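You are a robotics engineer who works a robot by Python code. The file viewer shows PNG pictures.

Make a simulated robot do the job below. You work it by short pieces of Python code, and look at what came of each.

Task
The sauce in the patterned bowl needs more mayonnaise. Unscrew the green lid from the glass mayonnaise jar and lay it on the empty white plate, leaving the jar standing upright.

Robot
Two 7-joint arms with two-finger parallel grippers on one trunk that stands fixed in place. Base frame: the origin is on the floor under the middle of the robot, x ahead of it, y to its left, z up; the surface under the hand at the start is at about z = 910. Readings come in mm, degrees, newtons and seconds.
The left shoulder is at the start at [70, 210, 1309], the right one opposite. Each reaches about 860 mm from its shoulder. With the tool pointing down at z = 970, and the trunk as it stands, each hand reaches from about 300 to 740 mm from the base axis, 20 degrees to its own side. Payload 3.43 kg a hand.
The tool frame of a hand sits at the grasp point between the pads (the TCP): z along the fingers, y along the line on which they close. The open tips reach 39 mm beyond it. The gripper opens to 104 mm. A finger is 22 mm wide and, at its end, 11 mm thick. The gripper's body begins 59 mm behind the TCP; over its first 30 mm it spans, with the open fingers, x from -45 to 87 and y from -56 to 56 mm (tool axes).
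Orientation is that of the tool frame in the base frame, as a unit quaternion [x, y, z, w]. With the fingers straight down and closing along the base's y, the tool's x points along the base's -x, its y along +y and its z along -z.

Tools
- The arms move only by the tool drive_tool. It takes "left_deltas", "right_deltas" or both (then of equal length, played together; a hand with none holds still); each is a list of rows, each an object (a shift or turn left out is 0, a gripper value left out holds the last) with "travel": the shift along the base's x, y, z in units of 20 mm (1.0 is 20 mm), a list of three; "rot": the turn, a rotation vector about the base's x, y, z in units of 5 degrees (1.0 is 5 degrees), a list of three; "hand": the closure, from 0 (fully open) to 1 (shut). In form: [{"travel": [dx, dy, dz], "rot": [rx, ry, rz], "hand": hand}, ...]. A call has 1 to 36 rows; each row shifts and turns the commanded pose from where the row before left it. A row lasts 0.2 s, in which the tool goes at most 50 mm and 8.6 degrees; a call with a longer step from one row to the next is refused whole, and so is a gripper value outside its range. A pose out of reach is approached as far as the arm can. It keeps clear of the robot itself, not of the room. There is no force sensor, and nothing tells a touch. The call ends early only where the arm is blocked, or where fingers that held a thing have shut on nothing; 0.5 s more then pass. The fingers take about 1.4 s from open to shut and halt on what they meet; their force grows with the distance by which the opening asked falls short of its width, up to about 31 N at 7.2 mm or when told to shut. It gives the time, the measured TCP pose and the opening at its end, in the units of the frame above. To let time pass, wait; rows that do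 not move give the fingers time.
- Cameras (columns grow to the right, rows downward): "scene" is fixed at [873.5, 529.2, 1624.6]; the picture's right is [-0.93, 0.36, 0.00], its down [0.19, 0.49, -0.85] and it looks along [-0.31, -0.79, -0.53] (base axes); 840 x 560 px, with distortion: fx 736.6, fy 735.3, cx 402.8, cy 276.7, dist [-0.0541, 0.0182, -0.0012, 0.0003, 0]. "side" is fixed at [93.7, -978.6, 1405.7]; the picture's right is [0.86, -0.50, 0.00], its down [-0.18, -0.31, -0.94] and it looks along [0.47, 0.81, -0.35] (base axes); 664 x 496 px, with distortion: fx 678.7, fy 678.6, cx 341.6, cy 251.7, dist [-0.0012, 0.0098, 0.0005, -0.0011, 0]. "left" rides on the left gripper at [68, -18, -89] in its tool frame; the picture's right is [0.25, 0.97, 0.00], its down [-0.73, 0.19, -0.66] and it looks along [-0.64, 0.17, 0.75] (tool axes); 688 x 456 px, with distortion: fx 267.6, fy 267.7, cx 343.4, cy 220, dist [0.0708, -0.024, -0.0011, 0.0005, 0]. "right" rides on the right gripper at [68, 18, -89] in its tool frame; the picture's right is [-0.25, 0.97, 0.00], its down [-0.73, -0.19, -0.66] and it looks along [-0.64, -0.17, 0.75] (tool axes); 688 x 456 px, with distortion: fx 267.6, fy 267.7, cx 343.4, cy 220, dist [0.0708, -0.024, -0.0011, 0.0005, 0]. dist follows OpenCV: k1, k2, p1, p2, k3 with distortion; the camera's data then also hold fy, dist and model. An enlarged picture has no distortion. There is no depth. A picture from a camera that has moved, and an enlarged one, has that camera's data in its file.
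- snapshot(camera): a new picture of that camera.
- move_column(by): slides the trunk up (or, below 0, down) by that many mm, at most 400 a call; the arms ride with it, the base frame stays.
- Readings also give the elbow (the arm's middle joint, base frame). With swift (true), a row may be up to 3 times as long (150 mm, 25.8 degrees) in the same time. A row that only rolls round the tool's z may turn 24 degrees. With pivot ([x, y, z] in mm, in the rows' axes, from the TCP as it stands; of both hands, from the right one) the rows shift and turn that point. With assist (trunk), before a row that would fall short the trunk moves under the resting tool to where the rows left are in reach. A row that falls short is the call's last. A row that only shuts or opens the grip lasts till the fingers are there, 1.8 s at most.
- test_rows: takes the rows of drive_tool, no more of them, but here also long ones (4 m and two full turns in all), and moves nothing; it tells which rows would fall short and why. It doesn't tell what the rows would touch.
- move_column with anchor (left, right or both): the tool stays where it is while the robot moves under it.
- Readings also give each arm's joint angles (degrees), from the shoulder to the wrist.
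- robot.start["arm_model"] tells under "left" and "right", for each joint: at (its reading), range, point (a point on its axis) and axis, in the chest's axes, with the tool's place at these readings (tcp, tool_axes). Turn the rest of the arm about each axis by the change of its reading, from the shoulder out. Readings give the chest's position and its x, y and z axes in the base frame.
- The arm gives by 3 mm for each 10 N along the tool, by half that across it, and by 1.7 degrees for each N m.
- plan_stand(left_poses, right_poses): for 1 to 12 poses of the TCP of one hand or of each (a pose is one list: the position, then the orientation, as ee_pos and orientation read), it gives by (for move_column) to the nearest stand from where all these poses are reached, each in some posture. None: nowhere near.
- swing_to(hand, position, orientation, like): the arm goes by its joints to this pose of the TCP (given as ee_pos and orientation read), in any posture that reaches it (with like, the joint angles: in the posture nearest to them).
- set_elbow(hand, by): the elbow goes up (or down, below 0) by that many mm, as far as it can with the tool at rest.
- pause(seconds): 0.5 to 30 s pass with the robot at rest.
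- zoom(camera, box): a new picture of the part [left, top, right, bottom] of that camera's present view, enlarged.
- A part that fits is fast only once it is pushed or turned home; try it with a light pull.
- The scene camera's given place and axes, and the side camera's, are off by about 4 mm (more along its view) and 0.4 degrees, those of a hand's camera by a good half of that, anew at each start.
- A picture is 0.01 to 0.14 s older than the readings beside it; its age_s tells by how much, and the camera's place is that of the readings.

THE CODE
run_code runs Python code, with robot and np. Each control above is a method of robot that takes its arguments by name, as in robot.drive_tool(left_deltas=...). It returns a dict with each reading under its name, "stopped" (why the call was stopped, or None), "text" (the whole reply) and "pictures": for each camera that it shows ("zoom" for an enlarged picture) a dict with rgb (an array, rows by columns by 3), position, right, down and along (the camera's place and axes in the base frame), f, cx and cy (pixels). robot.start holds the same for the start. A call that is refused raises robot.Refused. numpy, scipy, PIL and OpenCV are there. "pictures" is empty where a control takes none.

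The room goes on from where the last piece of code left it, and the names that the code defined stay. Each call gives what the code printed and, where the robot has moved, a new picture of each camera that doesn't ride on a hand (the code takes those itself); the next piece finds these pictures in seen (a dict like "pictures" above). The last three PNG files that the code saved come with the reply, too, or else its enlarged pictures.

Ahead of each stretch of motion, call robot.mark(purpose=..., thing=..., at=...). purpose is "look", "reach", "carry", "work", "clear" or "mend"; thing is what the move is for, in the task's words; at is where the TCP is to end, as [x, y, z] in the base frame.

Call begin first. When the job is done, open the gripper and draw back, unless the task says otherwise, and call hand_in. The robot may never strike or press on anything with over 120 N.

Request:
begin()

```text
The code runs in /workdir/runs/start0.
t: 0.0
left_ee_pos: [584.6, 198.5, 1266.9]
left_orientation: [0.0, 1.0, 0.002, -0.001]
left_finger_gap: 103.7
left_joint angles: [129.8, 14.4, -128.4, 66.4, -83.8, 45.1, 131.1]
left_elbow: [350.5, 273.7, 1515.7]
right_ee_pos: [513.4, -314.0, 1275.7]
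right_orientation: [0.0, 1.0, 0.001, 0.0]
right_finger_gap: 103.8
right_joint angles: [-39.3, 146.1, 47.7, 87.3, -83.8, 40.1, 130.1]
right_elbow: [284.0, -387.0, 1531.6]
trunk travel left (down, up): [-803.0, 137.0]
chest position: [5.6, -0.6, 1309.1]
chest axes: [[1.0, -0.0002, -0.0044], [0.0002, 1.0, 0.0006], [0.0044, -0.0006, 1.0]]
at 0 s; pictures: scene, side
```

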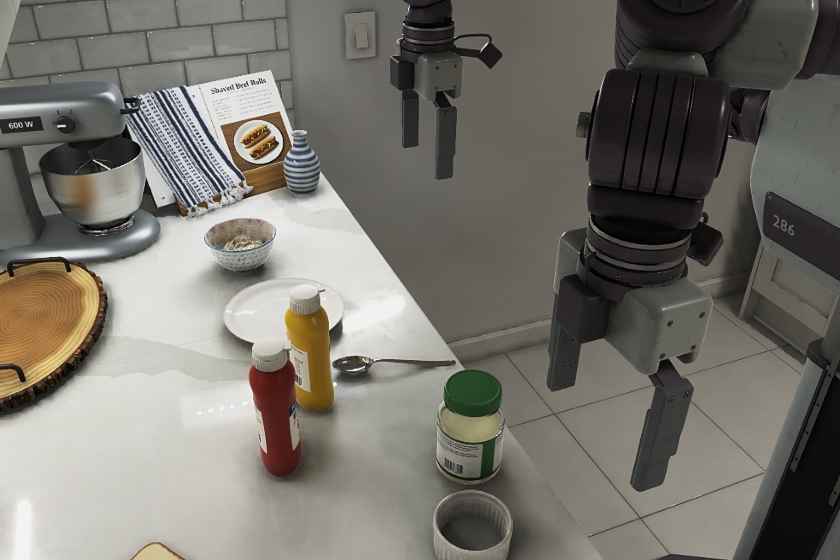

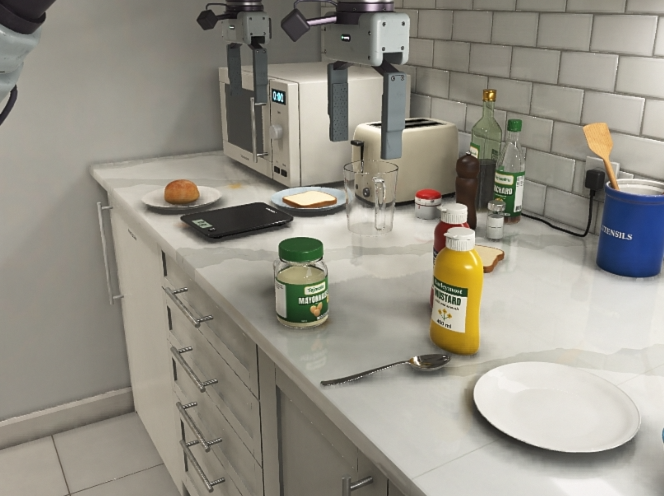

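```python
import json
from PIL import Image
print(robot.start.keys())
print(robot.start['text'])
print(json.dumps(robot.start['arm_model'],default=lambda o:np.array(o).tolist()))
for c in ['left','right']:
    r=robot.snapshot(camera=c)
    p=r['pictures'][c]
    print({k:v for k,v in p.items() if k!='rgb'})
    Image.fromarray(p['rgb']).save(c+'.png')
    globals()['p0_'+c]=p
for c,p in robot.start['pictures'].items():
    print(c,{k:v for k,v in p.items() if k!='rgb'})
```

```text
dict_keys(['stopped', 'text', 't', 'left_ee_pos', 'left_orientation', 'left_finger_gap', 'left_joint angles', 'left_elbow', 'right_ee_pos', 'right_orientation', 'right_finger_gap', 'right_joint angles', 'right_elbow', 'trunk travel left (down, up)', 'chest position', 'chest axes', 'pictures', 'arm_model'])
t: 0.0
left_ee_pos: [584.6, 198.5, 1266.9]
left_orientation: [0.0, 1.0, 0.002, -0.001]
left_finger_gap: 103.7
left_joint angles: [129.8, 14.4, -128.4, 66.4, -83.8, 45.1, 131.1]
left_elbow: [350.5, 273.7, 1515.7]
right_ee_pos: [513.4, -314.0, 1275.7]
right_orientation: [0.0, 1.0, 0.001, 0.0]
right_finger_gap: 103.8
right_joint angles: [-39.3, 146.1, 47.7, 87.3, -83.8, 40.1, 130.1]
right_elbow: [284.0, -387.0, 1531.6]
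trunk travel left (down, up): [-803.0, 137.0]
chest position: [5.6, -0.6, 1309.1]
chest axes: [[1.0, -0.0002, -0.0044], [0.0002, 1.0, 0.0006], [0.0044, -0.0006, 1.0]]
{"left": {"at": [129.82, 14.37, -128.41, 66.37, -83.76, 45.08, 131.1], "range": [[-66.0, 170.0], [-23.0, 147.0], [-147.0, 147.0], [2.0, 144.0], [-84.0, 84.0], [-115.0, 115.0], [-172.0, 172.0]], "point": [[64.3, 139.7, 0.4], [64.3, 210.3, 0.4], [143.3, 236.8, 66.8], [344.2, 275.6, 211.2], [536.6, 158.8, 217.0], [572.3, 199.1, 163.8], [572.7, 199.1, 108.8]], "axis": [[0.0, -1.0, 0.0006], [-0.6437, 0.0005, 0.7653], [-0.7413, -0.2486, -0.6234], [0.3864, 0.6015, -0.6993], [-0.4592, -0.532, -0.7114], [-0.7531, 0.6578, -0.0058], [-0.0074, 0.0003, 1.0]], "slides": [false, false, false, false, false, false, false], "tcp": [573.7, 199.1, -35.7], "tool_axes": [[-1.0, 0.0006, -0.0074], [0.0006, 1.0, -0.0003], [0.0074, -0.0003, -1.0]]}, "right": {"at": [-39.29, 146.09, 47.68, 87.3, -83.81, 40.1, 130.09], "range": [[-66.0, 170.0], [-23.0, 147.0], [-147.0, 147.0], [2.0, 144.0], [-84.0, 84.0], [-115.0, 115.0], [-172.0, 172.0]], "point": [[64.3, -138.0, 0.6], [64.3, -208.7, 0.7], [120.0, -268.1, 69.4], [273.6, -388.1, 226.5], [468.3, -275.0, 229.8], [500.3, -312.3, 172.2], [500.9, -312.3, 117.2]], "axis": [[0.0, -1.0, 0.0006], [-0.7767, 0.0004, 0.6298], [0.5227, -0.5575, 0.6449], [-0.3377, 0.5592, 0.7571], [0.4852, -0.5858, 0.6491], [0.7654, 0.6435, 0.0086], [0.0108, 0.0005, -0.9999]], "slides": [false, false, false, false, false, false, false], "tcp": [502.5, -312.2, -27.3], "tool_axes": [[-0.9999, 0.0006, -0.0108], [0.0006, 1.0, 0.0005], [0.0108, 0.0005, -0.9999]]}}
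{'position': array([ 518. ,  178.6, 1357.2]), 'right': array([-0.253 ,  0.9675,  0.0019]), 'down': array([0.7301, 0.1898, 0.6565]), 'along': array([ 0.6347,  0.1675, -0.7543]), 'f': 267.6, 'cx': 343.4, 'cy': 220.0, 'fy': 267.7, 'dist': array([ 0.0708, -0.024 , -0.0011,  0.0005,  0.    ]), 'model': 'radial', 'age_s': 0.107}
{'position': array([ 446.2, -296.8, 1365.6]), 'right': array([0.2551, 0.9669, 0.0016]), 'down': array([ 0.7282, -0.1932,  0.6575]), 'along': array([ 0.6361, -0.1665, -0.7534]), 'f': 267.6, 'cx': 343.4, 'cy': 220.0, 'fy': 267.7, 'dist': array([ 0.0708, -0.024 , -0.0011,  0.0005,  0.    ]), 'model': 'radial', 'age_s': 0.111}
scene {'position': array([ 873.5,  529.2, 1624.6]), 'right': array([-0.9318,  0.3629,  0.    ]), 'down': array([ 0.1926,  0.4946, -0.8475]), 'along': array([-0.3076, -0.7897, -0.5308]), 'f': 736.6, 'cx': 402.8, 'cy': 276.7, 'fy': 735.3, 'dist': array([-0.0541,  0.0182, -0.0012,  0.0003,  0.    ]), 'model': 'radial', 'age_s': 0.093}
right {'position': array([ 446.2, -296.8, 1365.6]), 'right': array([0.2551, 0.9669, 0.0016]), 'down': array([ 0.7282, -0.1932,  0.6575]), 'along': array([ 0.6361, -0.1665, -0.7534]), 'f': 267.6, 'cx': 343.4, 'cy': 220.0, 'fy': 267.7, 'dist': array([ 0.0708, -0.024 , -0.0011,  0.0005,  0.    ]), 'model': 'radial', 'age_s': 0.111}
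left {'position': array([ 518. ,  178.6, 1357.2]), 'right': array([-0.253 ,  0.9675,  0.0019]), 'down': array([0.7301, 0.1898, 0.6565]), 'along': array([ 0.6347,  0.1675, -0.7543]), 'f': 267.6, 'cx': 343.4, 'cy': 220.0, 'fy': 267.7, 'dist': array([ 0.0708, -0.024 , -0.0011,  0.0005,  0.    ]), 'model': 'radial', 'age_s': 0.107}
side {'position': array([  93.7, -978.6, 1405.7]), 'right': array([ 0.865 , -0.5017,  0.    ]), 'down': array([-0.1771, -0.3054, -0.9356]), 'along': array([ 0.4694,  0.8093, -0.353 ]), 'f': 678.7, 'cx': 341.6, 'cy': 251.7, 'fy': 678.6, 'dist': array([-0.0012,  0.0098,  0.0005, -0.0011,  0.    ]), 'model': 'radial', 'age_s': 0.11}
at 0 s; pictures: left.png, right.png
```

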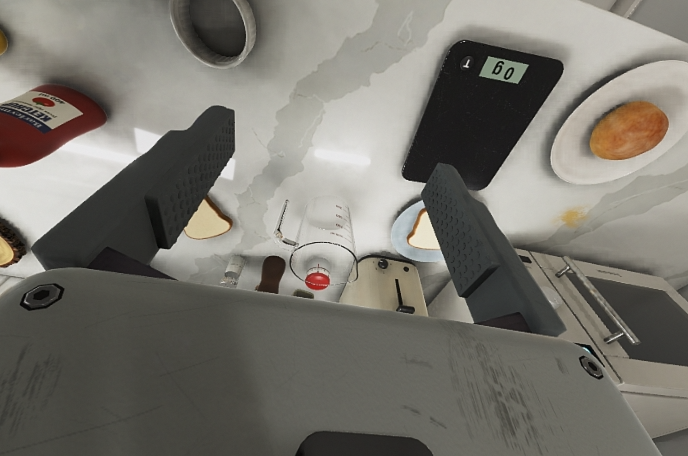

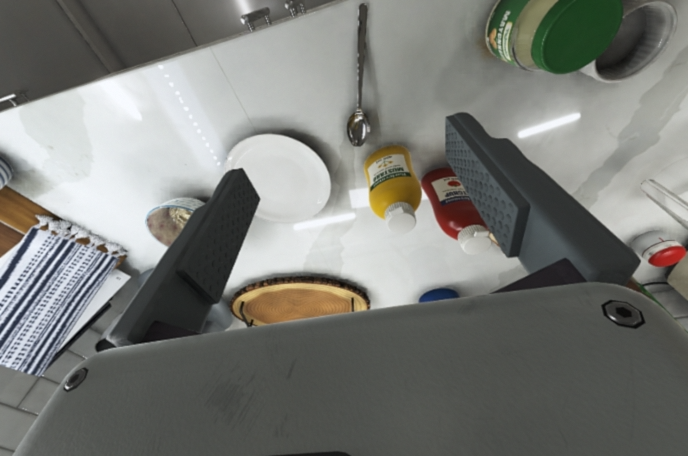

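```python
import cv2
def ray(p,u,v):
    K=np.array([[p['f'],0,p['cx']],[0,p.get('fy',p['f']),p['cy']],[0,0,1]])
    d=p.get('dist',None)
    d=np.zeros(5) if d is None else np.array(d,float)
    xy=cv2.undistortPointsIter(np.array([[[u,v]]],float),K,d,None,None,(cv2.TERM_CRITERIA_COUNT|cv2.TERM_CRITERIA_EPS,100,1e-9))[0,0]
    r=xy[0]*np.array(p['right'])+xy[1]*np.array(p['down'])+np.array(p['along'])
    return np.array(p['position'],float), r/np.linalg.norm(r)
def onz(p,u,v,z):
    o,r=ray(p,u,v); return o+r*(z-o[2])/r[2]
def tri(*rays):
    A=np.zeros((3,3));b=np.zeros(3)
    for o,r in rays:
        M=np.eye(3)-np.outer(r,r);A+=M;b+=M@o
    x=np.linalg.solve(A,b)
    return x,[round(float(np.linalg.norm((np.eye(3)-np.outer(r,r))@(x-o))),1) for o,r in rays]
def proj(p,X):
    X=np.atleast_2d(np.array(X,float))-np.array(p['position'])
    Rm=np.array([p['right'],p['down'],p['along']])
    c=X@Rm.T
    K=np.array([[p['f'],0,p['cx']],[0,p.get('fy',p['f']),p['cy']],[0,0,1]])
    d=p.get('dist',None)
    d=np.zeros(5) if d is None else np.array(d,float)
    return cv2.projectPoints(c,np.zeros(3),np.zeros(3),K,d)[0][:,0,:]
def zoom(c,box,name=None):
    r=robot.zoom(camera=c,box=box);p=r['pictures']['zoom']
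    Image.fromarray(p['rgb']).save((name or 'z_'+c)+'.png')
    return p
zs=zoom('scene',[390,355,560,560])
zd=zoom('side',[245,225,365,340])
zr=zoom('right',[470,0,688,130])
for p in (zs,zd,zr): print(p['rgb'].shape,{k:v for k,v in p.items() if k!='rgb'})
```

```text
(564, 840, 3) {'position': array([ 873.5,  529.2, 1624.6]), 'right': array([-0.9318,  0.3629,  0.    ]), 'down': array([ 0.1926,  0.4946, -0.8475]), 'along': array([-0.3076, -0.7897, -0.5308]), 'f': 1992.3, 'cx': 222.5, 'cy': -212.4, 'age_s': 0.093}
(498, 664, 3) {'position': array([  93.7, -978.6, 1405.7]), 'right': array([ 0.865 , -0.5017,  0.    ]), 'down': array([-0.1771, -0.3054, -0.9356]), 'along': array([ 0.4694,  0.8093, -0.353 ]), 'f': 2940.4, 'cx': 490.5, 'cy': 115.5, 'age_s': 0.11}
(452, 688, 3) {'position': array([ 446.2, -296.8, 1365.6]), 'right': array([0.2551, 0.9669, 0.0016]), 'down': array([ 0.7282, -0.1932,  0.6575]), 'along': array([ 0.6361, -0.1665, -0.7534]), 'f': 883.6, 'cx': -400.1, 'cy': 713.6, 'age_s': 0.111}
at 0 s; pictures: z_scene.png, z_side.png, z_right.png
```

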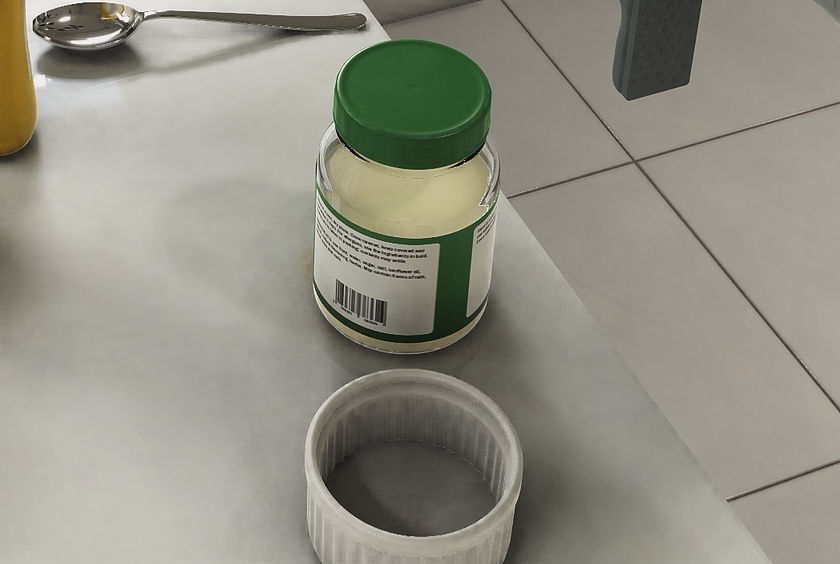

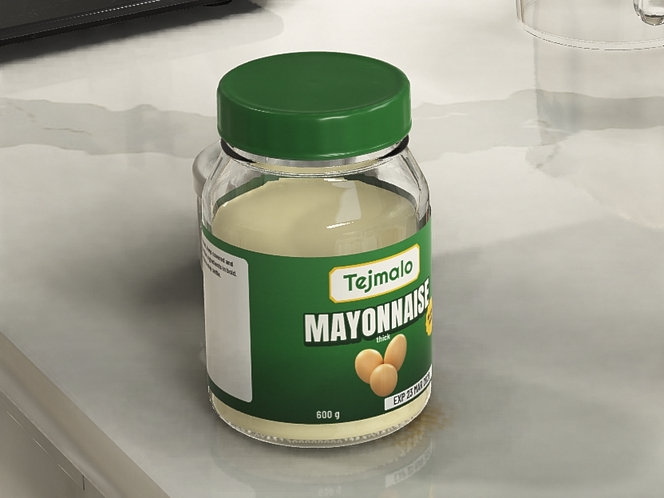

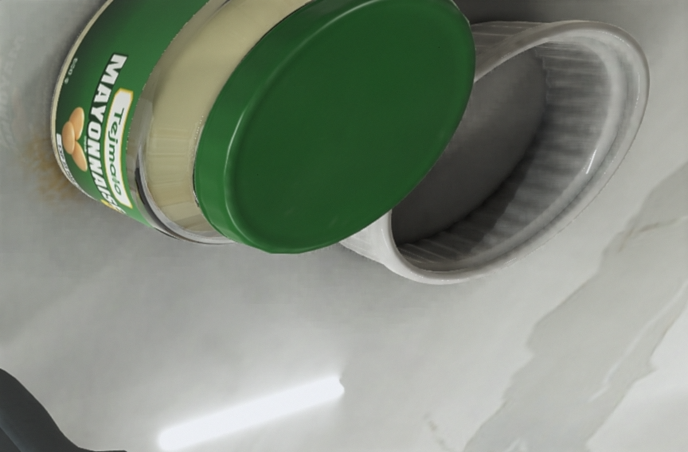

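```python
ps=robot.start['pictures']['scene'];pd=robot.start['pictures']['side']
X,e=tri(ray(zs,413,88),ray(zd,314,83));print('lid top',X,e)
X2,e=tri(ray(zs,413,88),ray(zd,314,83),ray(zr,346,122));print('lid top',X2,e)
def width(p,a,b,X):
    o,r1=ray(p,*a);o,r2=ray(p,*b);D=np.linalg.norm(X-o);return 2*D*np.sin(np.arccos(r1@r2)/2)
print('lid d',width(zs,(333,100),(492,102),X),width(zd,(217,100),(412,100),X))
print('jar d',width(zs,(316,200),(500,200),X-[0,0,50]),width(zd,(201,230),(432,230),X-[0,0,50]))
print('bottom front',onz(zs,402,354,910),onz(zd,322,447,910))
print('spoon tip',tri(ray(ps,455,362),ray(pd,322,383),ray(p0_right,363,4)))
print('spoon bowl',tri(ray(ps,333,364),ray(pd,450,358),ray(p0_right,358,146)))
print('mustard top',tri(ray(ps,304,291),ray(pd,460,232),ray(p0_right,402,221)))
print('ketchup top',tri(ray(ps,268,347),ray(pd,454,207),ray(p0_right,477,243)))
print('plate',tri(ray(ps,283,311),ray(pd,556,405),ray(p0_right,277,177)))
print('edge',onz(ps,600,558,910),onz(ps,330,185,910),onz(pd,420,492,910),onz(pd,95,172,910))
print('ramekin',onz(zs,414,453,955),onz(zr,520,150,955),tri(ray(zs,414,453),ray(zr,515,150)))
zs2=zoom('scene',[205,255,365,365],'zs2')
zd2=zoom('side',[460,340,660,470],'zd2')
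zr2=zoom('right',[200,110,360,240],'zr2')
```

```text
lid top [ 544.7625547   -75.84031643 1038.32004474] [1.6, 1.6]
lid top [ 544.76187089  -79.00689426 1037.28913946] [1.1, 3.6, 3.4]
lid d 70.60777233619787 70.9296047995435
jar d 84.00523585989137 85.36692327865292
bottom front [561.63932828 -41.55410881 910.        ] [ 526.02703691 -109.74060495  910.        ]
spoon tip (array([ 474.86285371, -274.59022054,  911.28025471]), [2.0, 3.5, 4.5])
spoon bowl (array([ 655.72844629, -322.7097384 ,  923.69251427]), [1.7, 2.9, 4.2])
mustard top (array([ 697.69013916, -278.43332485, 1092.23702451]), [1.9, 3.4, 2.7])
ketchup top (array([ 768.76371217, -178.24323513, 1091.07447992]), [2.1, 4.3, 3.9])
plate (array([ 688.16661887, -487.80312987,  923.80844752]), [4.9, 4.4, 6.6])
edge [469.79034021 113.53903285 910.        ] [ 470.92020709 -962.74164044  910.        ] [ 460.83527389 -512.63041301  910.        ] [ 453.08951482 1115.80326674  910.        ]
ramekin [599.65571438  44.08127607 955.        ] [599.50533215  41.03379454 955.        ] (array([599.28867074,  41.7490529 , 952.26586176]), [0.8, 0.8])
at 0 s; pictures: zs2.png, zd2.png, zr2.png
```

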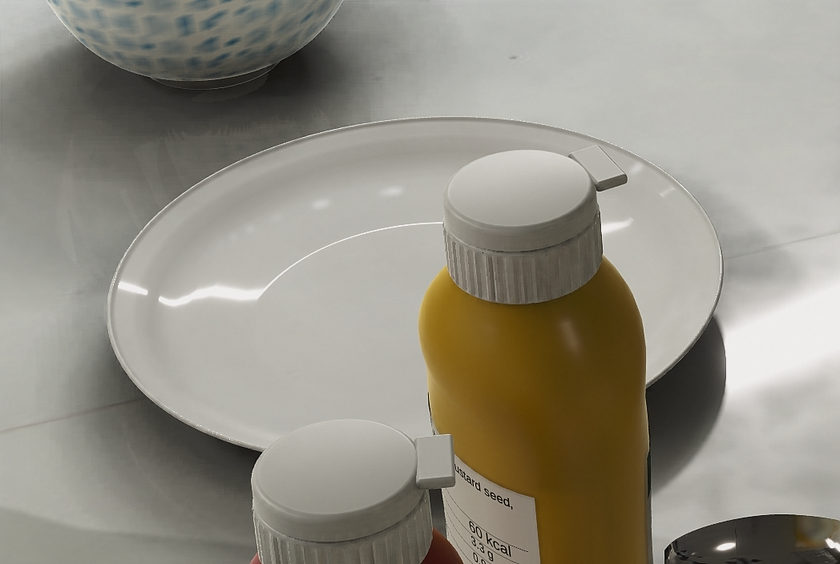

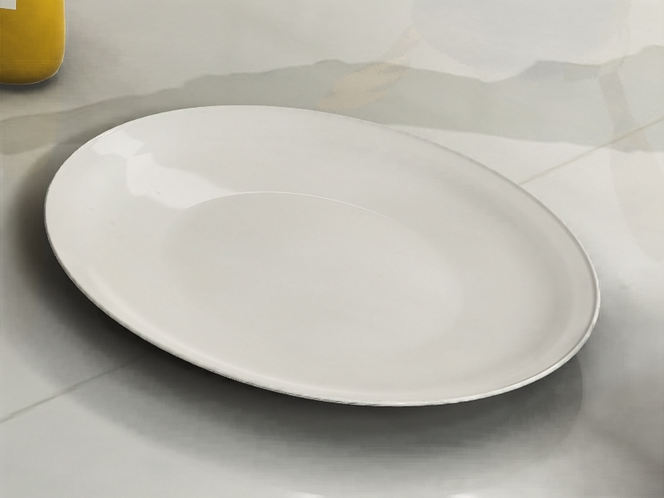

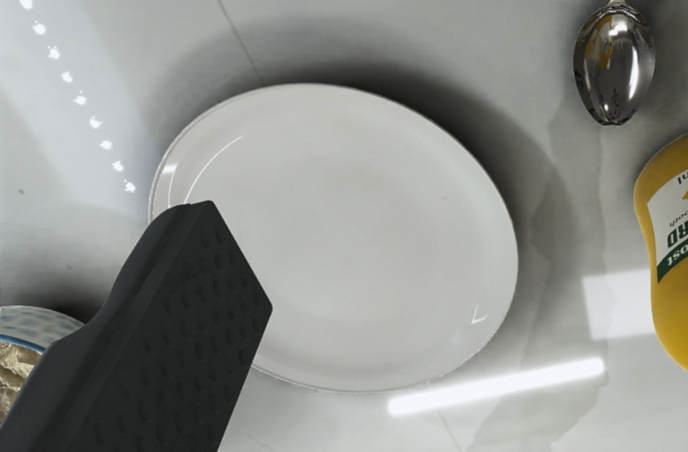

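```python
from scipy.optimize import least_squares
from scipy.spatial.transform import Rotation as R
def fitc(views,x0):
    def res(x):
        out=[]
        for p,pts in views:
            for u,v in pts:
                q=onz(p,u,v,x[2]);out.append(np.hypot(*(q[:2]-x[:2]))-x[3])
        return out
    s=least_squares(res,x0);return s.x.round(1),np.sqrt(np.mean(s.fun**2))
A=[(107,320), (130,245), (200,182), (300,138), (440,117), (560,128), (660,170), (710,225), (723,275), (700,335), (650,385), (250,449), (170,412), (125,370)]
B=[(44,210), (70,155), (130,120), (230,105), (340,116), (440,146), (520,187), (580,245), (601,300), (580,348), (500,390), (390,406), (280,394), (180,358), (100,308), (58,258)]
C=[(150,200), (180,135), (240,95), (310,83), (400,103), (470,153), (510,215), (518,260), (500,325), (440,376), (360,392), (280,379)]
print(fitc([(zs2,A),(zd2,B),(zr2,C)],[688,-488,925,100]))
print(fitc([(zs2,A),(zd2,B)],[688,-488,925,100]))
print(fitc([(zs2,A),(zr2,C)],[688,-488,925,100]))
print(fitc([(zd2,B),(zr2,C)],[688,-488,925,100]))
for z in (912,915,918,921): print(z,onz(zd2,270,192,z),onz(zs2,420,223,z),onz(zd2,195,205,z),onz(zd2,380,215,z),onz(zs2,262,295,z))
help(robot.test_rows); help(robot.drive_tool)
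```

```text
(array([ 691.8, -483.8,  929.2,   99.2]), np.float64(3.0901326939267295))
(array([ 691.1, -481.3,  928.7,   99.7]), np.float64(0.9146170934199108))
(array([ 693.3, -487.9,  926.4,   99.4]), np.float64(2.8952580945883026))
(array([ 689. , -486.4,  932.4,   98.9]), np.float64(2.988172652372568))
912 [ 722.64300855 -430.45580222  912.        ] [ 678.47800207 -538.39031802  912.        ] [ 689.42729901 -422.35869979  912.        ] [ 748.02810924 -464.78863954  912.        ] [ 737.46356678 -515.26909061  912.        ]
915 [ 718.82119566 -433.78663591  915.        ] [ 679.29903209 -533.8958317   915.        ] [ 685.80732352 -425.73873605  915.        ] [ 744.05204214 -467.91084752  915.        ] [ 738.03627138 -510.87194316  915.        ]
918 [ 714.99938277 -437.1174696   918.        ] [ 680.12006211 -529.40134537  918.        ] [ 682.18734804 -429.11877231  918.        ] [ 740.07597504 -471.0330555   918.        ] [ 738.60897599 -506.47479571  918.        ]
921 [ 711.17756987 -440.44830329  921.        ] [ 680.94109213 -524.90685905  921.        ] [ 678.56737255 -432.49880857  921.        ] [ 736.09990793 -474.15526349  921.        ] [ 739.18168059 -502.07764826  921.        ]
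Help on function call in module __main__:

call(**given)

Help on function call in module __main__:

call(**given)
at 0 s; pictures: none, as the robot has not moved
```

```python
g1=zoom('scene',[520,200,760,510],'g1')
g2=zoom('side',[270,0,430,170],'g2')
g3=zoom('scene',[370,0,520,190],'g3')
```

```text
at 0 s; pictures: g1.png, g2.png, g3.png
```

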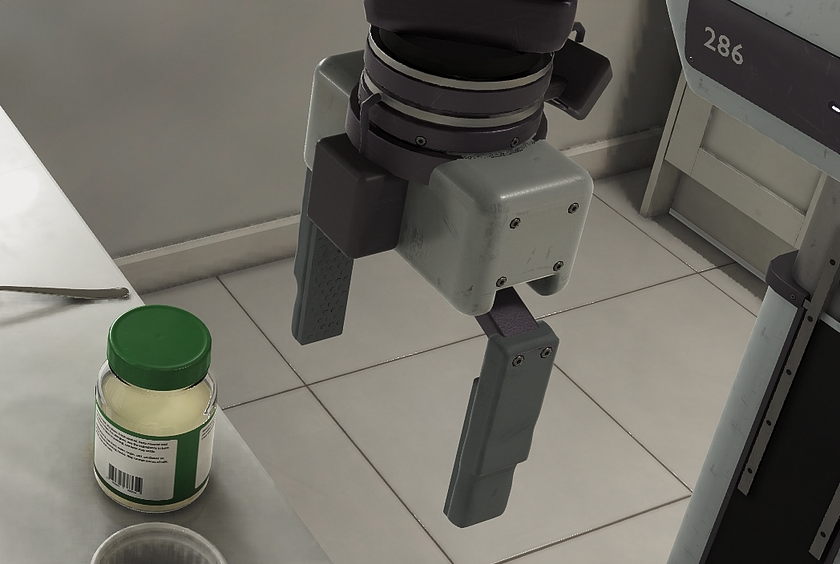

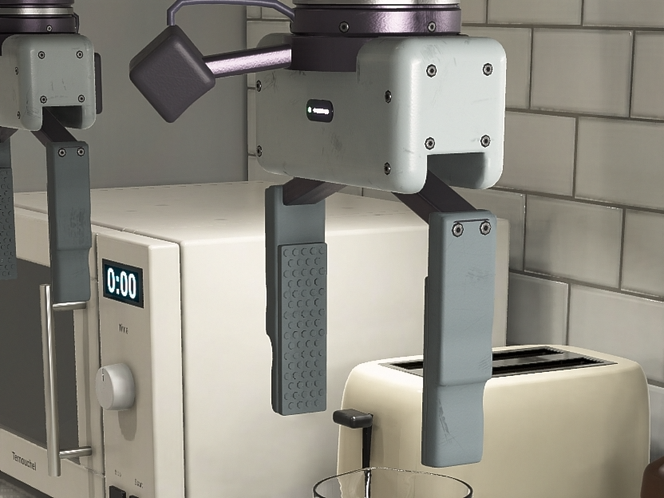

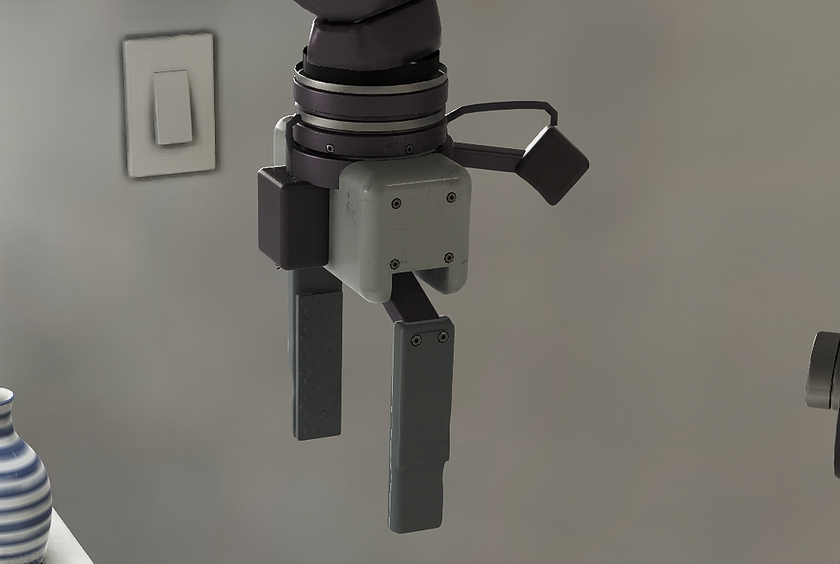

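```python
T=np.array(robot.start['right_ee_pos'])
print(proj(g2,[T+[-11,51.9,-39],T+[11,51.9,-39],T+[-11,-62.9,-39],T+[11,-62.9,-39]]))
print(proj(g3,[T+[11,-51.9,-39],T+[-11,-51.9,-39],T+[11,62.9,-39],T+[-11,62.9,-39]]))
print(proj(p0_right,[T+[11,-51.9,-39],T+[-11,-51.9,-39],T+[11,51.9,-39],T+[-11,51.9,-39]]))
print(proj(zr2,[T+[11,-51.9,-39],T+[-11,-51.9,-39]]))
TL=np.array(robot.start['left_ee_pos'])
print(proj(g1,[TL+[11,-51.9,-39],TL+[-11,-51.9,-39],TL+[11,62.9,-39],TL+[-11,62.9,-39]]))
print('cam cube',tri(ray(g2,172,73),ray(g3,553,165))[0]-T)
AM=robot.start['arm_model']
def fk(h,q,chest=np.array(robot.start['chest position']),cax=np.array(robot.start['chest axes'])):
    m=AM[h];Rr=np.eye(3);t=np.zeros(3);pts=[]
    for i in range(7):
        p=np.array(m['point'][i]);a=np.array(m['axis'][i]);a=a/np.linalg.norm(a)
        pts.append(Rr@p+t)
        Ri=R.from_rotvec(a*np.radians(q[i]-m['at'][i])).as_matrix()
        t=t+Rr@(p-Ri@p);Rr=Rr@Ri
    tcp=Rr@np.array(m['tcp'])+t;ax=Rr@np.array(m['tool_axes']).T
    return chest+cax.T@tcp,cax.T@ax,[chest+cax.T@p for p in pts]
for h in ('left','right'):
    a,b,c=fk(h,AM[h]['at']);print(a,b.round(3),np.array(c).round(0))
```

```text
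[[292.81203392 419.06034983]
 [337.86320108 413.77060169]
 [445.83722751 473.32216389]
 [494.36782154 466.62772525]]
[[296.07388082 435.31673516]
 [339.22028576 428.9275915 ]
 [393.05969185 529.91822456]
 [439.68297088 522.22663967]]
[[263.35450424 195.37447839]
 [244.60684933 162.76067657]
 [445.95855308 153.52127755]
 [445.87766304 111.31277238]]
[[282.93366591 295.9077638 ]
 [219.2472906  183.17035454]]
[[298.14071505 344.1716973 ]
 [339.7981128  332.64935587]
 [453.43189313 528.20410614]
 [500.38906824 512.22915967]]
cam cube [-72.99780353  31.39276988 100.3859056 ]
[ 579.18274  198.40668 1270.99518] [[-1.     0.001  0.003]
 [ 0.001  1.     0.   ]
 [-0.003  0.    -1.   ]] [[  70.  139. 1309.]
 [  70.  210. 1309.]
 [ 149.  236. 1375.]
 [ 351.  275. 1519.]
 [ 543.  158. 1524.]
 [ 579.  198. 1471.]
 [ 579.  198. 1415.]]
[ 507.91744 -312.88412 1279.40168] [[-1.     0.001  0.006]
 [ 0.001  1.     0.001]
 [-0.006  0.001 -1.   ]] [[  70. -139. 1309.]
 [  70. -209. 1309.]
 [ 126. -269. 1378.]
 [ 280. -389. 1534.]
 [ 475. -276. 1537.]
 [ 507. -313. 1479.]
 [ 507. -313. 1424.]]
at 0 s; pictures: none, as the robot has not moved
```

```python
def Rdown(yaw): return R.from_euler('z',yaw,degrees=True)*R.from_quat([0,1,0,0])
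def Rside(a,th,up=True):
    a_,t_=np.radians(a),np.radians(th)
    z=np.array([np.cos(a_)*np.cos(t_),-np.sin(a_)*np.cos(t_),-np.sin(t_)])
    x=np.array([0,0,1.0])*(1 if up else -1);x=x-z*(x@z);x/=np.linalg.norm(x)
    return R.from_matrix(np.array([x,np.cross(z,x),z]).T)
J=np.array([545,-77.0])
def pose(p,r): return [float(v) for v in list(p)+list(r.as_quat())]
for P in ([691,-483,958],[682,-479,958],[673,-475,958],[664,-471,958],[650,-465,958]):
    r=robot.plan_stand(right_poses=[pose(P,Rdown(0))]);print(P,r['text'])
for up in (True,False):
  for a in (20,35,50,65):
    for th in (0,10,20):
        Rs=Rside(a,th,up);P=np.r_[J,968]-12*Rs.as_matrix()[:,2]
        r=robot.plan_stand(left_poses=[pose(P,Rs)]);print(up,a,th,r['text'])
```

```text
[691, -483, 958] by: None
[682, -479, 958] by: None
[673, -475, 958] by: None
[664, -471, 958] by: None
[650, -465, 958] by: None
True 20 0 by: 0.0
True 20 10 by: 0.0
True 20 20 by: 0.0
True 35 0 by: 0.0
True 35 10 by: 0.0
True 35 20 by: 0.0
True 50 0 by: 0.0
True 50 10 by: 0.0
True 50 20 by: 0.0
True 65 0 by: 0.0
True 65 10 by: 0.0
True 65 20 by: 0.0
False 20 0 by: 0.0
False 20 10 by: 0.0
False 20 20 by: 0.0
False 35 0 by: 0.0
False 35 10 by: 0.0
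False 35 20 by: 0.0
False 50 0 by: 0.0
False 50 10 by: 0.0
False 50 20 by: 0.0
False 65 0 by: 0.0
False 65 10 by: 0.0
False 65 20 by: 0.0
at 0 s; pictures: scene, side
```

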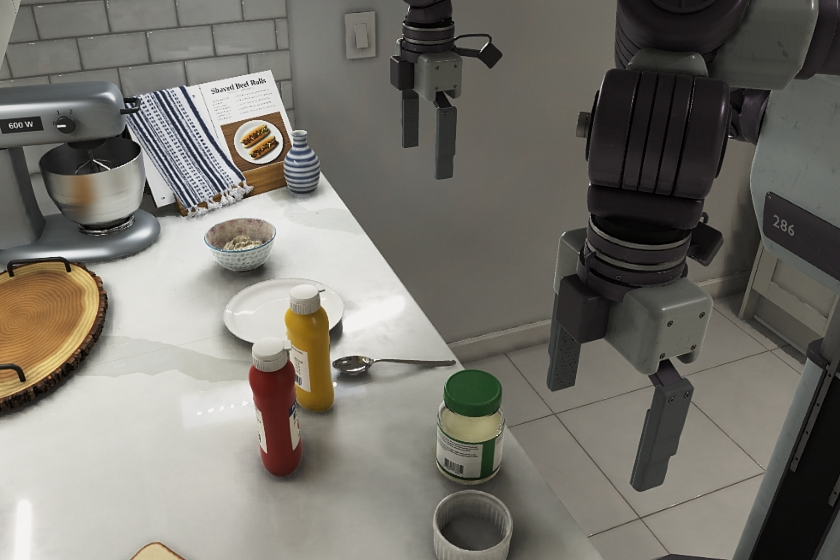

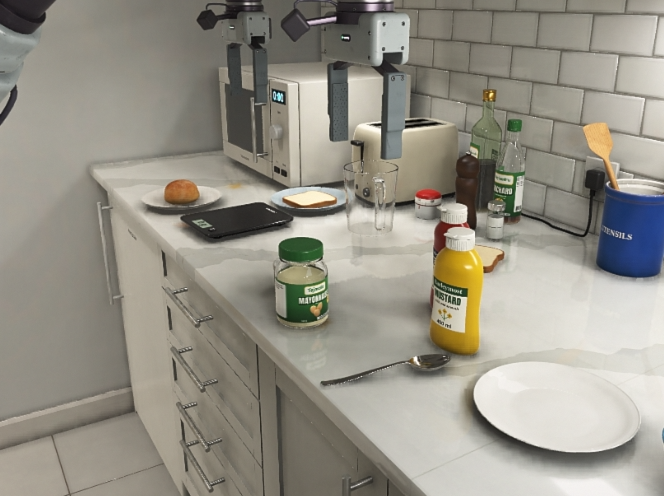

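```python
def Rtilt(t,az=-24,yaw=-24):
    d=np.array([np.cos(np.radians(az)),np.sin(np.radians(az)),0])
    ax=np.cross([0,0,-1.0],d)
    return R.from_rotvec(ax*np.radians(t))*Rdown(yaw)
d=np.array([np.cos(np.radians(-24)),np.sin(np.radians(-24)),0])
for off in (0,15,30):
    for t in (5,10,15,20,25,30,35):
        Rr=Rtilt(t);L=np.array([691,-483,926.])-off*d
        P=L-35*Rr.as_matrix()[:,2]
        print(off,t,P.round(),robot.plan_stand(right_poses=[pose(P,Rr)])['text'])
def ik(h,P,Rr,q0,dz=0,w=1e-3,margin=1):
    rg=np.array(AM[h]['range']);Rm=Rr.as_matrix()
    ch=np.array(robot.start['chest position'])+[0,0,dz]
    off=np.array([5.4,-0.5,-4])
    def res(q):
        a,b,_=fk(h,q,ch)
        return np.r_[(a+off-P),200*R.from_matrix(b@Rm.T).as_rotvec(),w*(q-q0)]
    s=least_squares(res,np.clip(q0,rg[:,0]+margin+.01,rg[:,1]-margin-.01),bounds=(rg[:,0]+margin,rg[:,1]-margin))
    return s.x,np.linalg.norm(s.fun[:6]),fk(h,s.x,ch)[2]
q0=np.array(AM['right']['at'])
for dz in (0,-100,-200,-300):
  for t in (0,5,10,15,20):
    Rr=Rtilt(t);L=np.array([691,-483,926.])-15*d
    P=L-35*Rr.as_matrix()[:,2]
    q,e,pts=ik('right',P,Rr,q0,dz);print(dz,t,q.round(),round(e,1),pts[3].round())
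```

```text
0 5 [ 688. -482.  961.] by: None
0 10 [ 685. -481.  960.] by: None
0 15 [ 683. -479.  960.] by: -100.0
0 20 [ 680. -478.  959.] by: -100.0
0 25 [ 677. -477.  958.] by: -100.0
0 30 [ 675. -476.  956.] by: -100.0
0 35 [ 673. -475.  955.] by: -200.0
15 5 [ 675. -476.  961.] by: None
15 10 [ 672. -474.  960.] by: None
15 15 [ 669. -473.  960.] by: -100.0
15 20 [ 666. -472.  959.] by: -100.0
15 25 [ 664. -471.  958.] by: -100.0
15 30 [ 661. -470.  956.] by: -100.0
15 35 [ 659. -469.  955.] by: -200.0
30 5 [ 661. -470.  961.] by: None
30 10 [ 658. -468.  960.] by: -100.0
30 15 [ 655. -467.  960.] by: -100.0
30 20 [ 653. -466.  959.] by: -100.0
30 25 [ 650. -465.  958.] by: -100.0
30 30 [ 648. -464.  956.] by: -200.0
30 35 [ 645. -463.  955.] by: -100.0
0 0 [-65. 146.   7.  71. -15.  26. 165.] 91.3 [ 351. -405. 1407.]
0 5 [-65. 146.   7.  73. -14.  22. 165.] 80.9 [ 351. -405. 1407.]
0 10 [-65. 146.   7.  75. -14.  18. 165.] 71.5 [ 351. -405. 1407.]
0 15 [-65. 146.   6.  77. -13.  13. 165.] 63.2 [ 351. -405. 1407.]
0 20 [-65. 146.   6.  79. -12.   8. 166.] 56.4 [ 351. -405. 1407.]
-100 0 [-65. 146.  17.  58. -32.  40. 153.] 53.2 [ 353. -400. 1310.]
-100 5 [-65. 146.  18.  59. -33.  36. 153.] 40.1 [ 354. -400. 1310.]
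-100 10 [-65. 146.  19.  61. -33.  32. 153.] 27.3 [ 354. -400. 1310.]
-100 15 [-65. 146.  20.  63. -33.  27. 154.] 15.2 [ 354. -399. 1310.]
-100 20 [-65. 146.  20.  65. -32.  22. 155.] 3.8 [ 354. -399. 1310.]
-200 0 [-65. 146.  40.  43. -66.  38. 127.] 51.7 [ 356. -392. 1217.]
-200 5 [-65. 146.  41.  44. -66.  34. 127.] 36.8 [ 356. -391. 1218.]
-200 10 [-65. 146.  43.  45. -66.  31. 128.] 22.0 [ 356. -391. 1218.]
-200 15 [-65. 146.  44.  46. -66.  28. 129.] 7.3 [ 356. -391. 1219.]
-200 20 [-62. 144.  41.  55. -60.  23. 135.] 0.0 [ 343. -404. 1230.]
-300 0 [-57. 146.  46.  42. -77.  33. 120.] 70.2 [ 338. -390. 1160.]
-300 5 [-58. 146.  50.  41. -79.  29. 118.] 55.1 [ 340. -389. 1157.]
-300 10 [-59. 146.  54.  39. -80.  24. 117.] 39.9 [ 342. -388. 1155.]
-300 15 [-59. 146.  58.  39. -81.  19. 116.] 24.6 [ 344. -387. 1152.]
-300 20 [-60. 146.  62.  38. -82.  15. 116.] 9.4 [ 346. -386. 1149.]
at 0 s; pictures: scene, side
```

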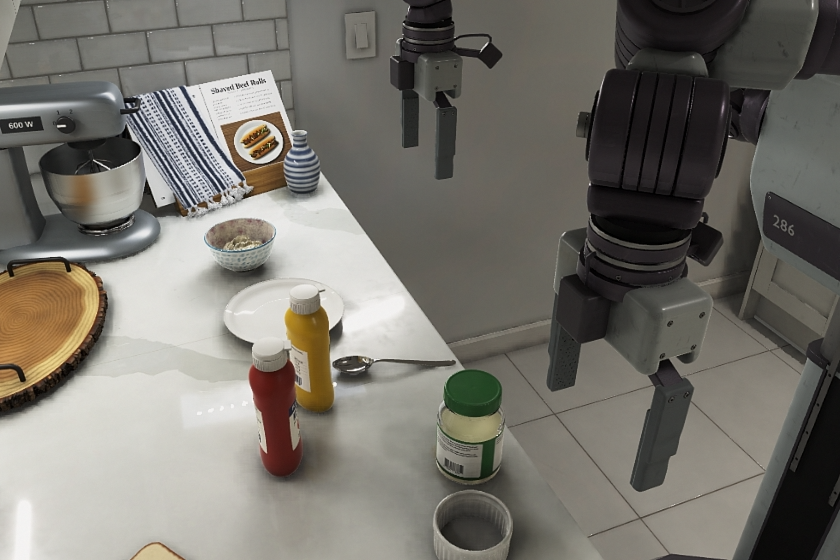

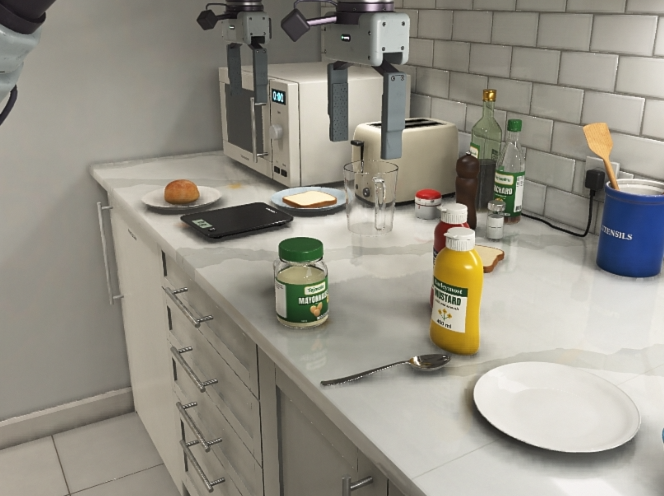

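```python
import time
rng=np.random.default_rng(0)
def rod(a,t):
    K=np.array([[0,-a[2],a[1]],[a[2],0,-a[0]],[-a[1],a[0],0]]);return np.eye(3)+np.sin(t)*K+(1-np.cos(t))*K@K
MM={h:dict(p=np.array(AM[h]['point']),a=np.array([np.array(a)/np.linalg.norm(a) for a in AM[h]['axis']]),at=np.array(AM[h]['at']),tcp=np.array(AM[h]['tcp']),ax=np.array(AM[h]['tool_axes']).T,rg=np.array(AM[h]['range'])) for h in AM}
CH=np.array(robot.start['chest position']);CAX=np.array(robot.start['chest axes'])
def fkj(h,q,dz=0):
    m=MM[h];Rr=CAX.T.copy();t=CH+[0,0,dz];P=[];Aa=[]
    for i in range(7):
        p=m['p'][i];a=m['a'][i];P.append(Rr@p+t);Aa.append(Rr@a)
        Ri=rod(a,np.radians(q[i]-m['at'][i]));t=t+Rr@(p-Ri@p);Rr=Rr@Ri
    tcp=Rr@m['tcp']+t;P=np.array(P);Aa=np.array(Aa)
    Jm=np.vstack([np.cross(Aa,tcp-P).T,200*Aa.T])*np.pi/180
    return tcp+[4,0,-4],Rr@m['ax'],P,Jm
def ik(h,P,Rr,q0,dz=0,w=1e-2,margin=1):
    rg=MM[h]['rg'];Rm=Rr.as_matrix();q0=np.array(q0,float)
    def res(q):
        a,b,_,_=fkj(h,q,dz);return np.r_[a-P,200*R.from_matrix(b@Rm.T).as_rotvec(),w*(q-q0)]
    def jac(q): return np.vstack([fkj(h,q,dz)[3],w*np.eye(7)])
    s=least_squares(res,np.clip(q0,rg[:,0]+margin+.01,rg[:,1]-margin-.01),jac,bounds=(rg[:,0]+margin,rg[:,1]-margin),max_nfev=60)
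    return s.x,np.linalg.norm(s.fun[:6]),fkj(h,s.x,dz)[2]
def multi(h,P,Rr,dz,n=30):
    rg=MM[h]['rg'];out=[]
    for i in range(n):
        q,e,pts=ik(h,P,Rr,rng.uniform(rg[:,0],rg[:,1]),dz)
        if e<1: out.append((q,pts[3]))
    out.sort(key=lambda o:o[0][0]);return out
np.set_printoptions(suppress=True,linewidth=160)
t0=time.time()
Rr=Rtilt(20);P=np.array([691,-483,926.])-8*d-35*Rr.as_matrix()[:,2]
print('plate')
for q,e in multi('right',P,Rr,-150,40): print(q.round(),e.round())
print('lid')
for q,e in multi('right',np.r_[J,1062],Rdown(0),-150,40): print(q.round(),e.round())
print('lid dz0')
for q,e in multi('right',np.r_[J,1062],Rdown(0),0,30): print(q.round(),e.round())
print('left')
Rs=Rside(45,5);P=np.r_[J,968]-12*Rs.as_matrix()[:,2]
for q,e in multi('left',P,Rs,-150,40): print(q.round(),e.round())
print(time.time()-t0)
```

```text
plate
[-65. 145.  32.  56. -48.  25. 143.] [ 353. -399. 1263.]
[-65. 145.  32.  56. -48.  25. 143.] [ 353. -399. 1263.]
[-65. 145.  32.  56. -48.  25. 143.] [ 353. -399. 1263.]
[-64. 146.  29.  57. -46.  26. 145.] [ 353. -397. 1267.]
[-64. 146.  28.  57. -45.  26. 146.] [ 353. -396. 1268.]
[  58.   21.    8.   64.   14. -104.  -10.] [ 365. -341. 1010.]
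[  59.   20.   19.   63.  -19. -104.   15.] [ 366. -340. 1011.]
[  60.   22.    1.   60.   34. -104.  -26.] [ 370. -342. 1019.]
[  67.   24.   24.   45.  -69. -101.   58.] [ 374. -366. 1061.]
[  67.   24.   24.   45.  -70. -101.   58.] [ 374. -367. 1063.]
[  91.    9.   67.   32.   83.  -24. -102.] [ 415. -294. 1177.]
[ 91.  38. -68.  32. -83. -24. 103.] [ 365. -408. 1177.]
[ 91.  38. -68.  32. -83. -24. 103.] [ 365. -408. 1177.]
[ 91.  38. -68.  32. -83. -24. 103.] [ 365. -408. 1177.]
[ 91.  38. -68.  32. -83. -24. 103.] [ 365. -408. 1177.]
[ 98.  39. -95.  39. -77.  -4. 113.] [ 361. -411. 1200.]
[ 100.   39. -100.   41.  -75.   -1.  116.] [ 360. -412. 1205.]
[ 114.   36. -143.   55.  -52.   23.  140.] [ 353. -402. 1257.]
[ 116.   13.  146.   62.   29.   31. -158.] [ 387. -308. 1287.]
lid
[ 122.   11. -110.   80.  -83.   33.  156.] [ 377. -247. 1336.]
[ 122.   11. -110.   80.  -83.   33.  156.] [ 377. -247. 1336.]
[ 122.   11. -110.   80.  -83.   33.  156.] [ 377. -247. 1336.]
[ 122.   11. -110.   80.  -83.   33.  156.] [ 377. -247. 1336.]
[ 133.    6. -133.   87.  -55.   45.  169.] [ 342. -223. 1389.]
[ 135.    5. -136.   88.  -50.   46.  171.] [ 337. -217. 1395.]
lid dz0
[  99.   14. -100.   84.  -83.   10.  159.] [ 418. -267. 1362.]
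[  99.   14. -100.   84.  -83.   10.  159.] [ 418. -267. 1362.]
[ 109.   12. -118.   87.  -67.   19.  165.] [ 409. -254. 1410.]
left
[  13.  -10.   -8.  117.  -48.  -42. -157.] [176. 145. 825.]
[  14.   -6.  -12.  118.  -44.  -41. -155.] [181. 165. 824.]
[  18.    6.  -26.  118.  -29.  -39. -149.] [205. 231. 830.]
[  18.    7.  -27.  118.  -28.  -39. -149.] [208. 237. 832.]
[  28.   19.  -46.  119.  -11.  -37. -141.] [250. 305. 867.]
[  29.   20.  -47.  119.   -9.  -37. -141.] [254. 309. 871.]
[  30.   21.  -49.  119.   -8.  -37. -140.] [258. 314. 875.]
[  37.   25.  -60.  119.    1.  -37. -137.] [282. 338. 903.]
[  38.   26.  -61.  119.    2.  -37. -136.] [285. 340. 906.]
[  45.   28.  -71.  119.   10.  -37. -133.] [306. 354. 935.]
[  47.   29.  -75.  119.   12.  -37. -132.] [313. 357. 944.]
[  52.   30.  -82.  118.   17.  -38. -130.] [327. 362. 965.]
[  61.   30.  -95.  118.   26.  -38. -126.] [ 350.  364. 1002.]
[  63.   30.  -97.  118.   27.  -39. -126.] [ 354.  363. 1009.]
[  63.   30.  -97.  118.   28.  -39. -126.] [ 355.  363. 1009.]
[  66.   30. -102.  118.   31.  -39. -124.] [ 363.  361. 1023.]
[  67.   30. -104.  118.   32.  -39. -124.] [ 365.  360. 1028.]
[  85.   22. -131.  117.   52.  -42. -116.] [ 405.  322. 1110.]
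[  92.   15. -144.  116.   63.  -45. -112.] [ 418.  286. 1149.]
2.001791477203369
at 0 s; pictures: none, as the robot has not moved
```

```python
def uniq(L,tol=8):
    out=[]
    for q,e in L:
        if all(np.abs(q[:6]-o[0][:6]).max()>tol for o in out): out.append((q,e))
    return out
for dz in (100,0,-80,-160):
  print('dz',dz)
  for q,e in uniq(multi('right',np.r_[J,1062],Rdown(90),dz,120),12): print('  ',q.round(),e.round())
def rows_between(p0,r0,p1,r1,n,hand=None):
    dv=(np.array(p1)-np.array(p0))/n/20;rv=np.degrees((r1*r0.inv()).as_rotvec())/n/5
    out=[dict(travel=dv.tolist(),rot=rv.tolist()) for i in range(n)]
    if hand is not None:
        for o in out:o['hand']=hand
    return out
r=robot.test_rows(right_deltas=rows_between(T,Rdown(0),np.r_[J,1100],Rdown(0),10));print(r['text'])
r=robot.test_rows(right_deltas=rows_between(T,Rdown(0),np.r_[J,1100],Rdown(60),10));print(r['text'])
```

```text
dz 100
   [ 84.  14. -94.  77. -83.  -4.  63.] [ 420. -264. 1370.]
   [  90.   13. -107.   79.  -74.    3.   67.] [ 423. -259. 1402.]
   [  99.    9. -125.   83.  -58.   13.   75.] [ 423. -240. 1449.]
   [ 108.    1. -146.   87.  -35.   21.   87.] [ 415. -199. 1497.]
dz 0
   [  99.   14. -100.   83.  -83.   10.   69.] [ 418. -267. 1362.]
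   [ 109.   12. -118.   87.  -67.   19.   75.] [ 409. -254. 1410.]
   [ 117.    6. -135.   91.  -48.   27.   84.] [ 395. -227. 1453.]
   [ 122.    1. -146.   93.  -34.   30.   90.] [ 385. -202. 1476.]
dz -80
   [ 111.   13. -104.   84.  -83.   22.   69.] [ 401. -261. 1350.]
   [ 123.    9. -126.   89.  -61.   33.   78.] [ 378. -241. 1405.]
   [ 131.    2. -145.   93.  -36.   39.   89.] [ 353. -205. 1445.]
dz -160
   [ 123.   10. -110.   79.  -83.   34.   65.] [ 373. -244. 1333.]
   [ 131.    7. -126.   84.  -65.   43.   73.] [ 350. -231. 1368.]
   [ 139.    1. -145.   89.  -38.   50.   87.] [ 320. -201. 1403.]
right hand would fall short: row 3, 4, 5, 6, 7, 8, 9, 10 (row 3: joint 2, 5 at its end (1 is at the shoulder); short by 11.0 mm and 0.0 degrees; another posture of the arm reaches the last pose; with assist the robot looks for a place from which the rows are in reach)
right hand would fall short: row 3, 4, 5, 6, 7, 8, 9, 10 (row 3: joint 2, 5 at its end (1 is at the shoulder); short by 11.0 mm and 2.0 degrees; another posture of the arm reaches the last pose; with assist the robot looks for a place from which the rows are in reach)
at 0 s; pictures: scene, side
```

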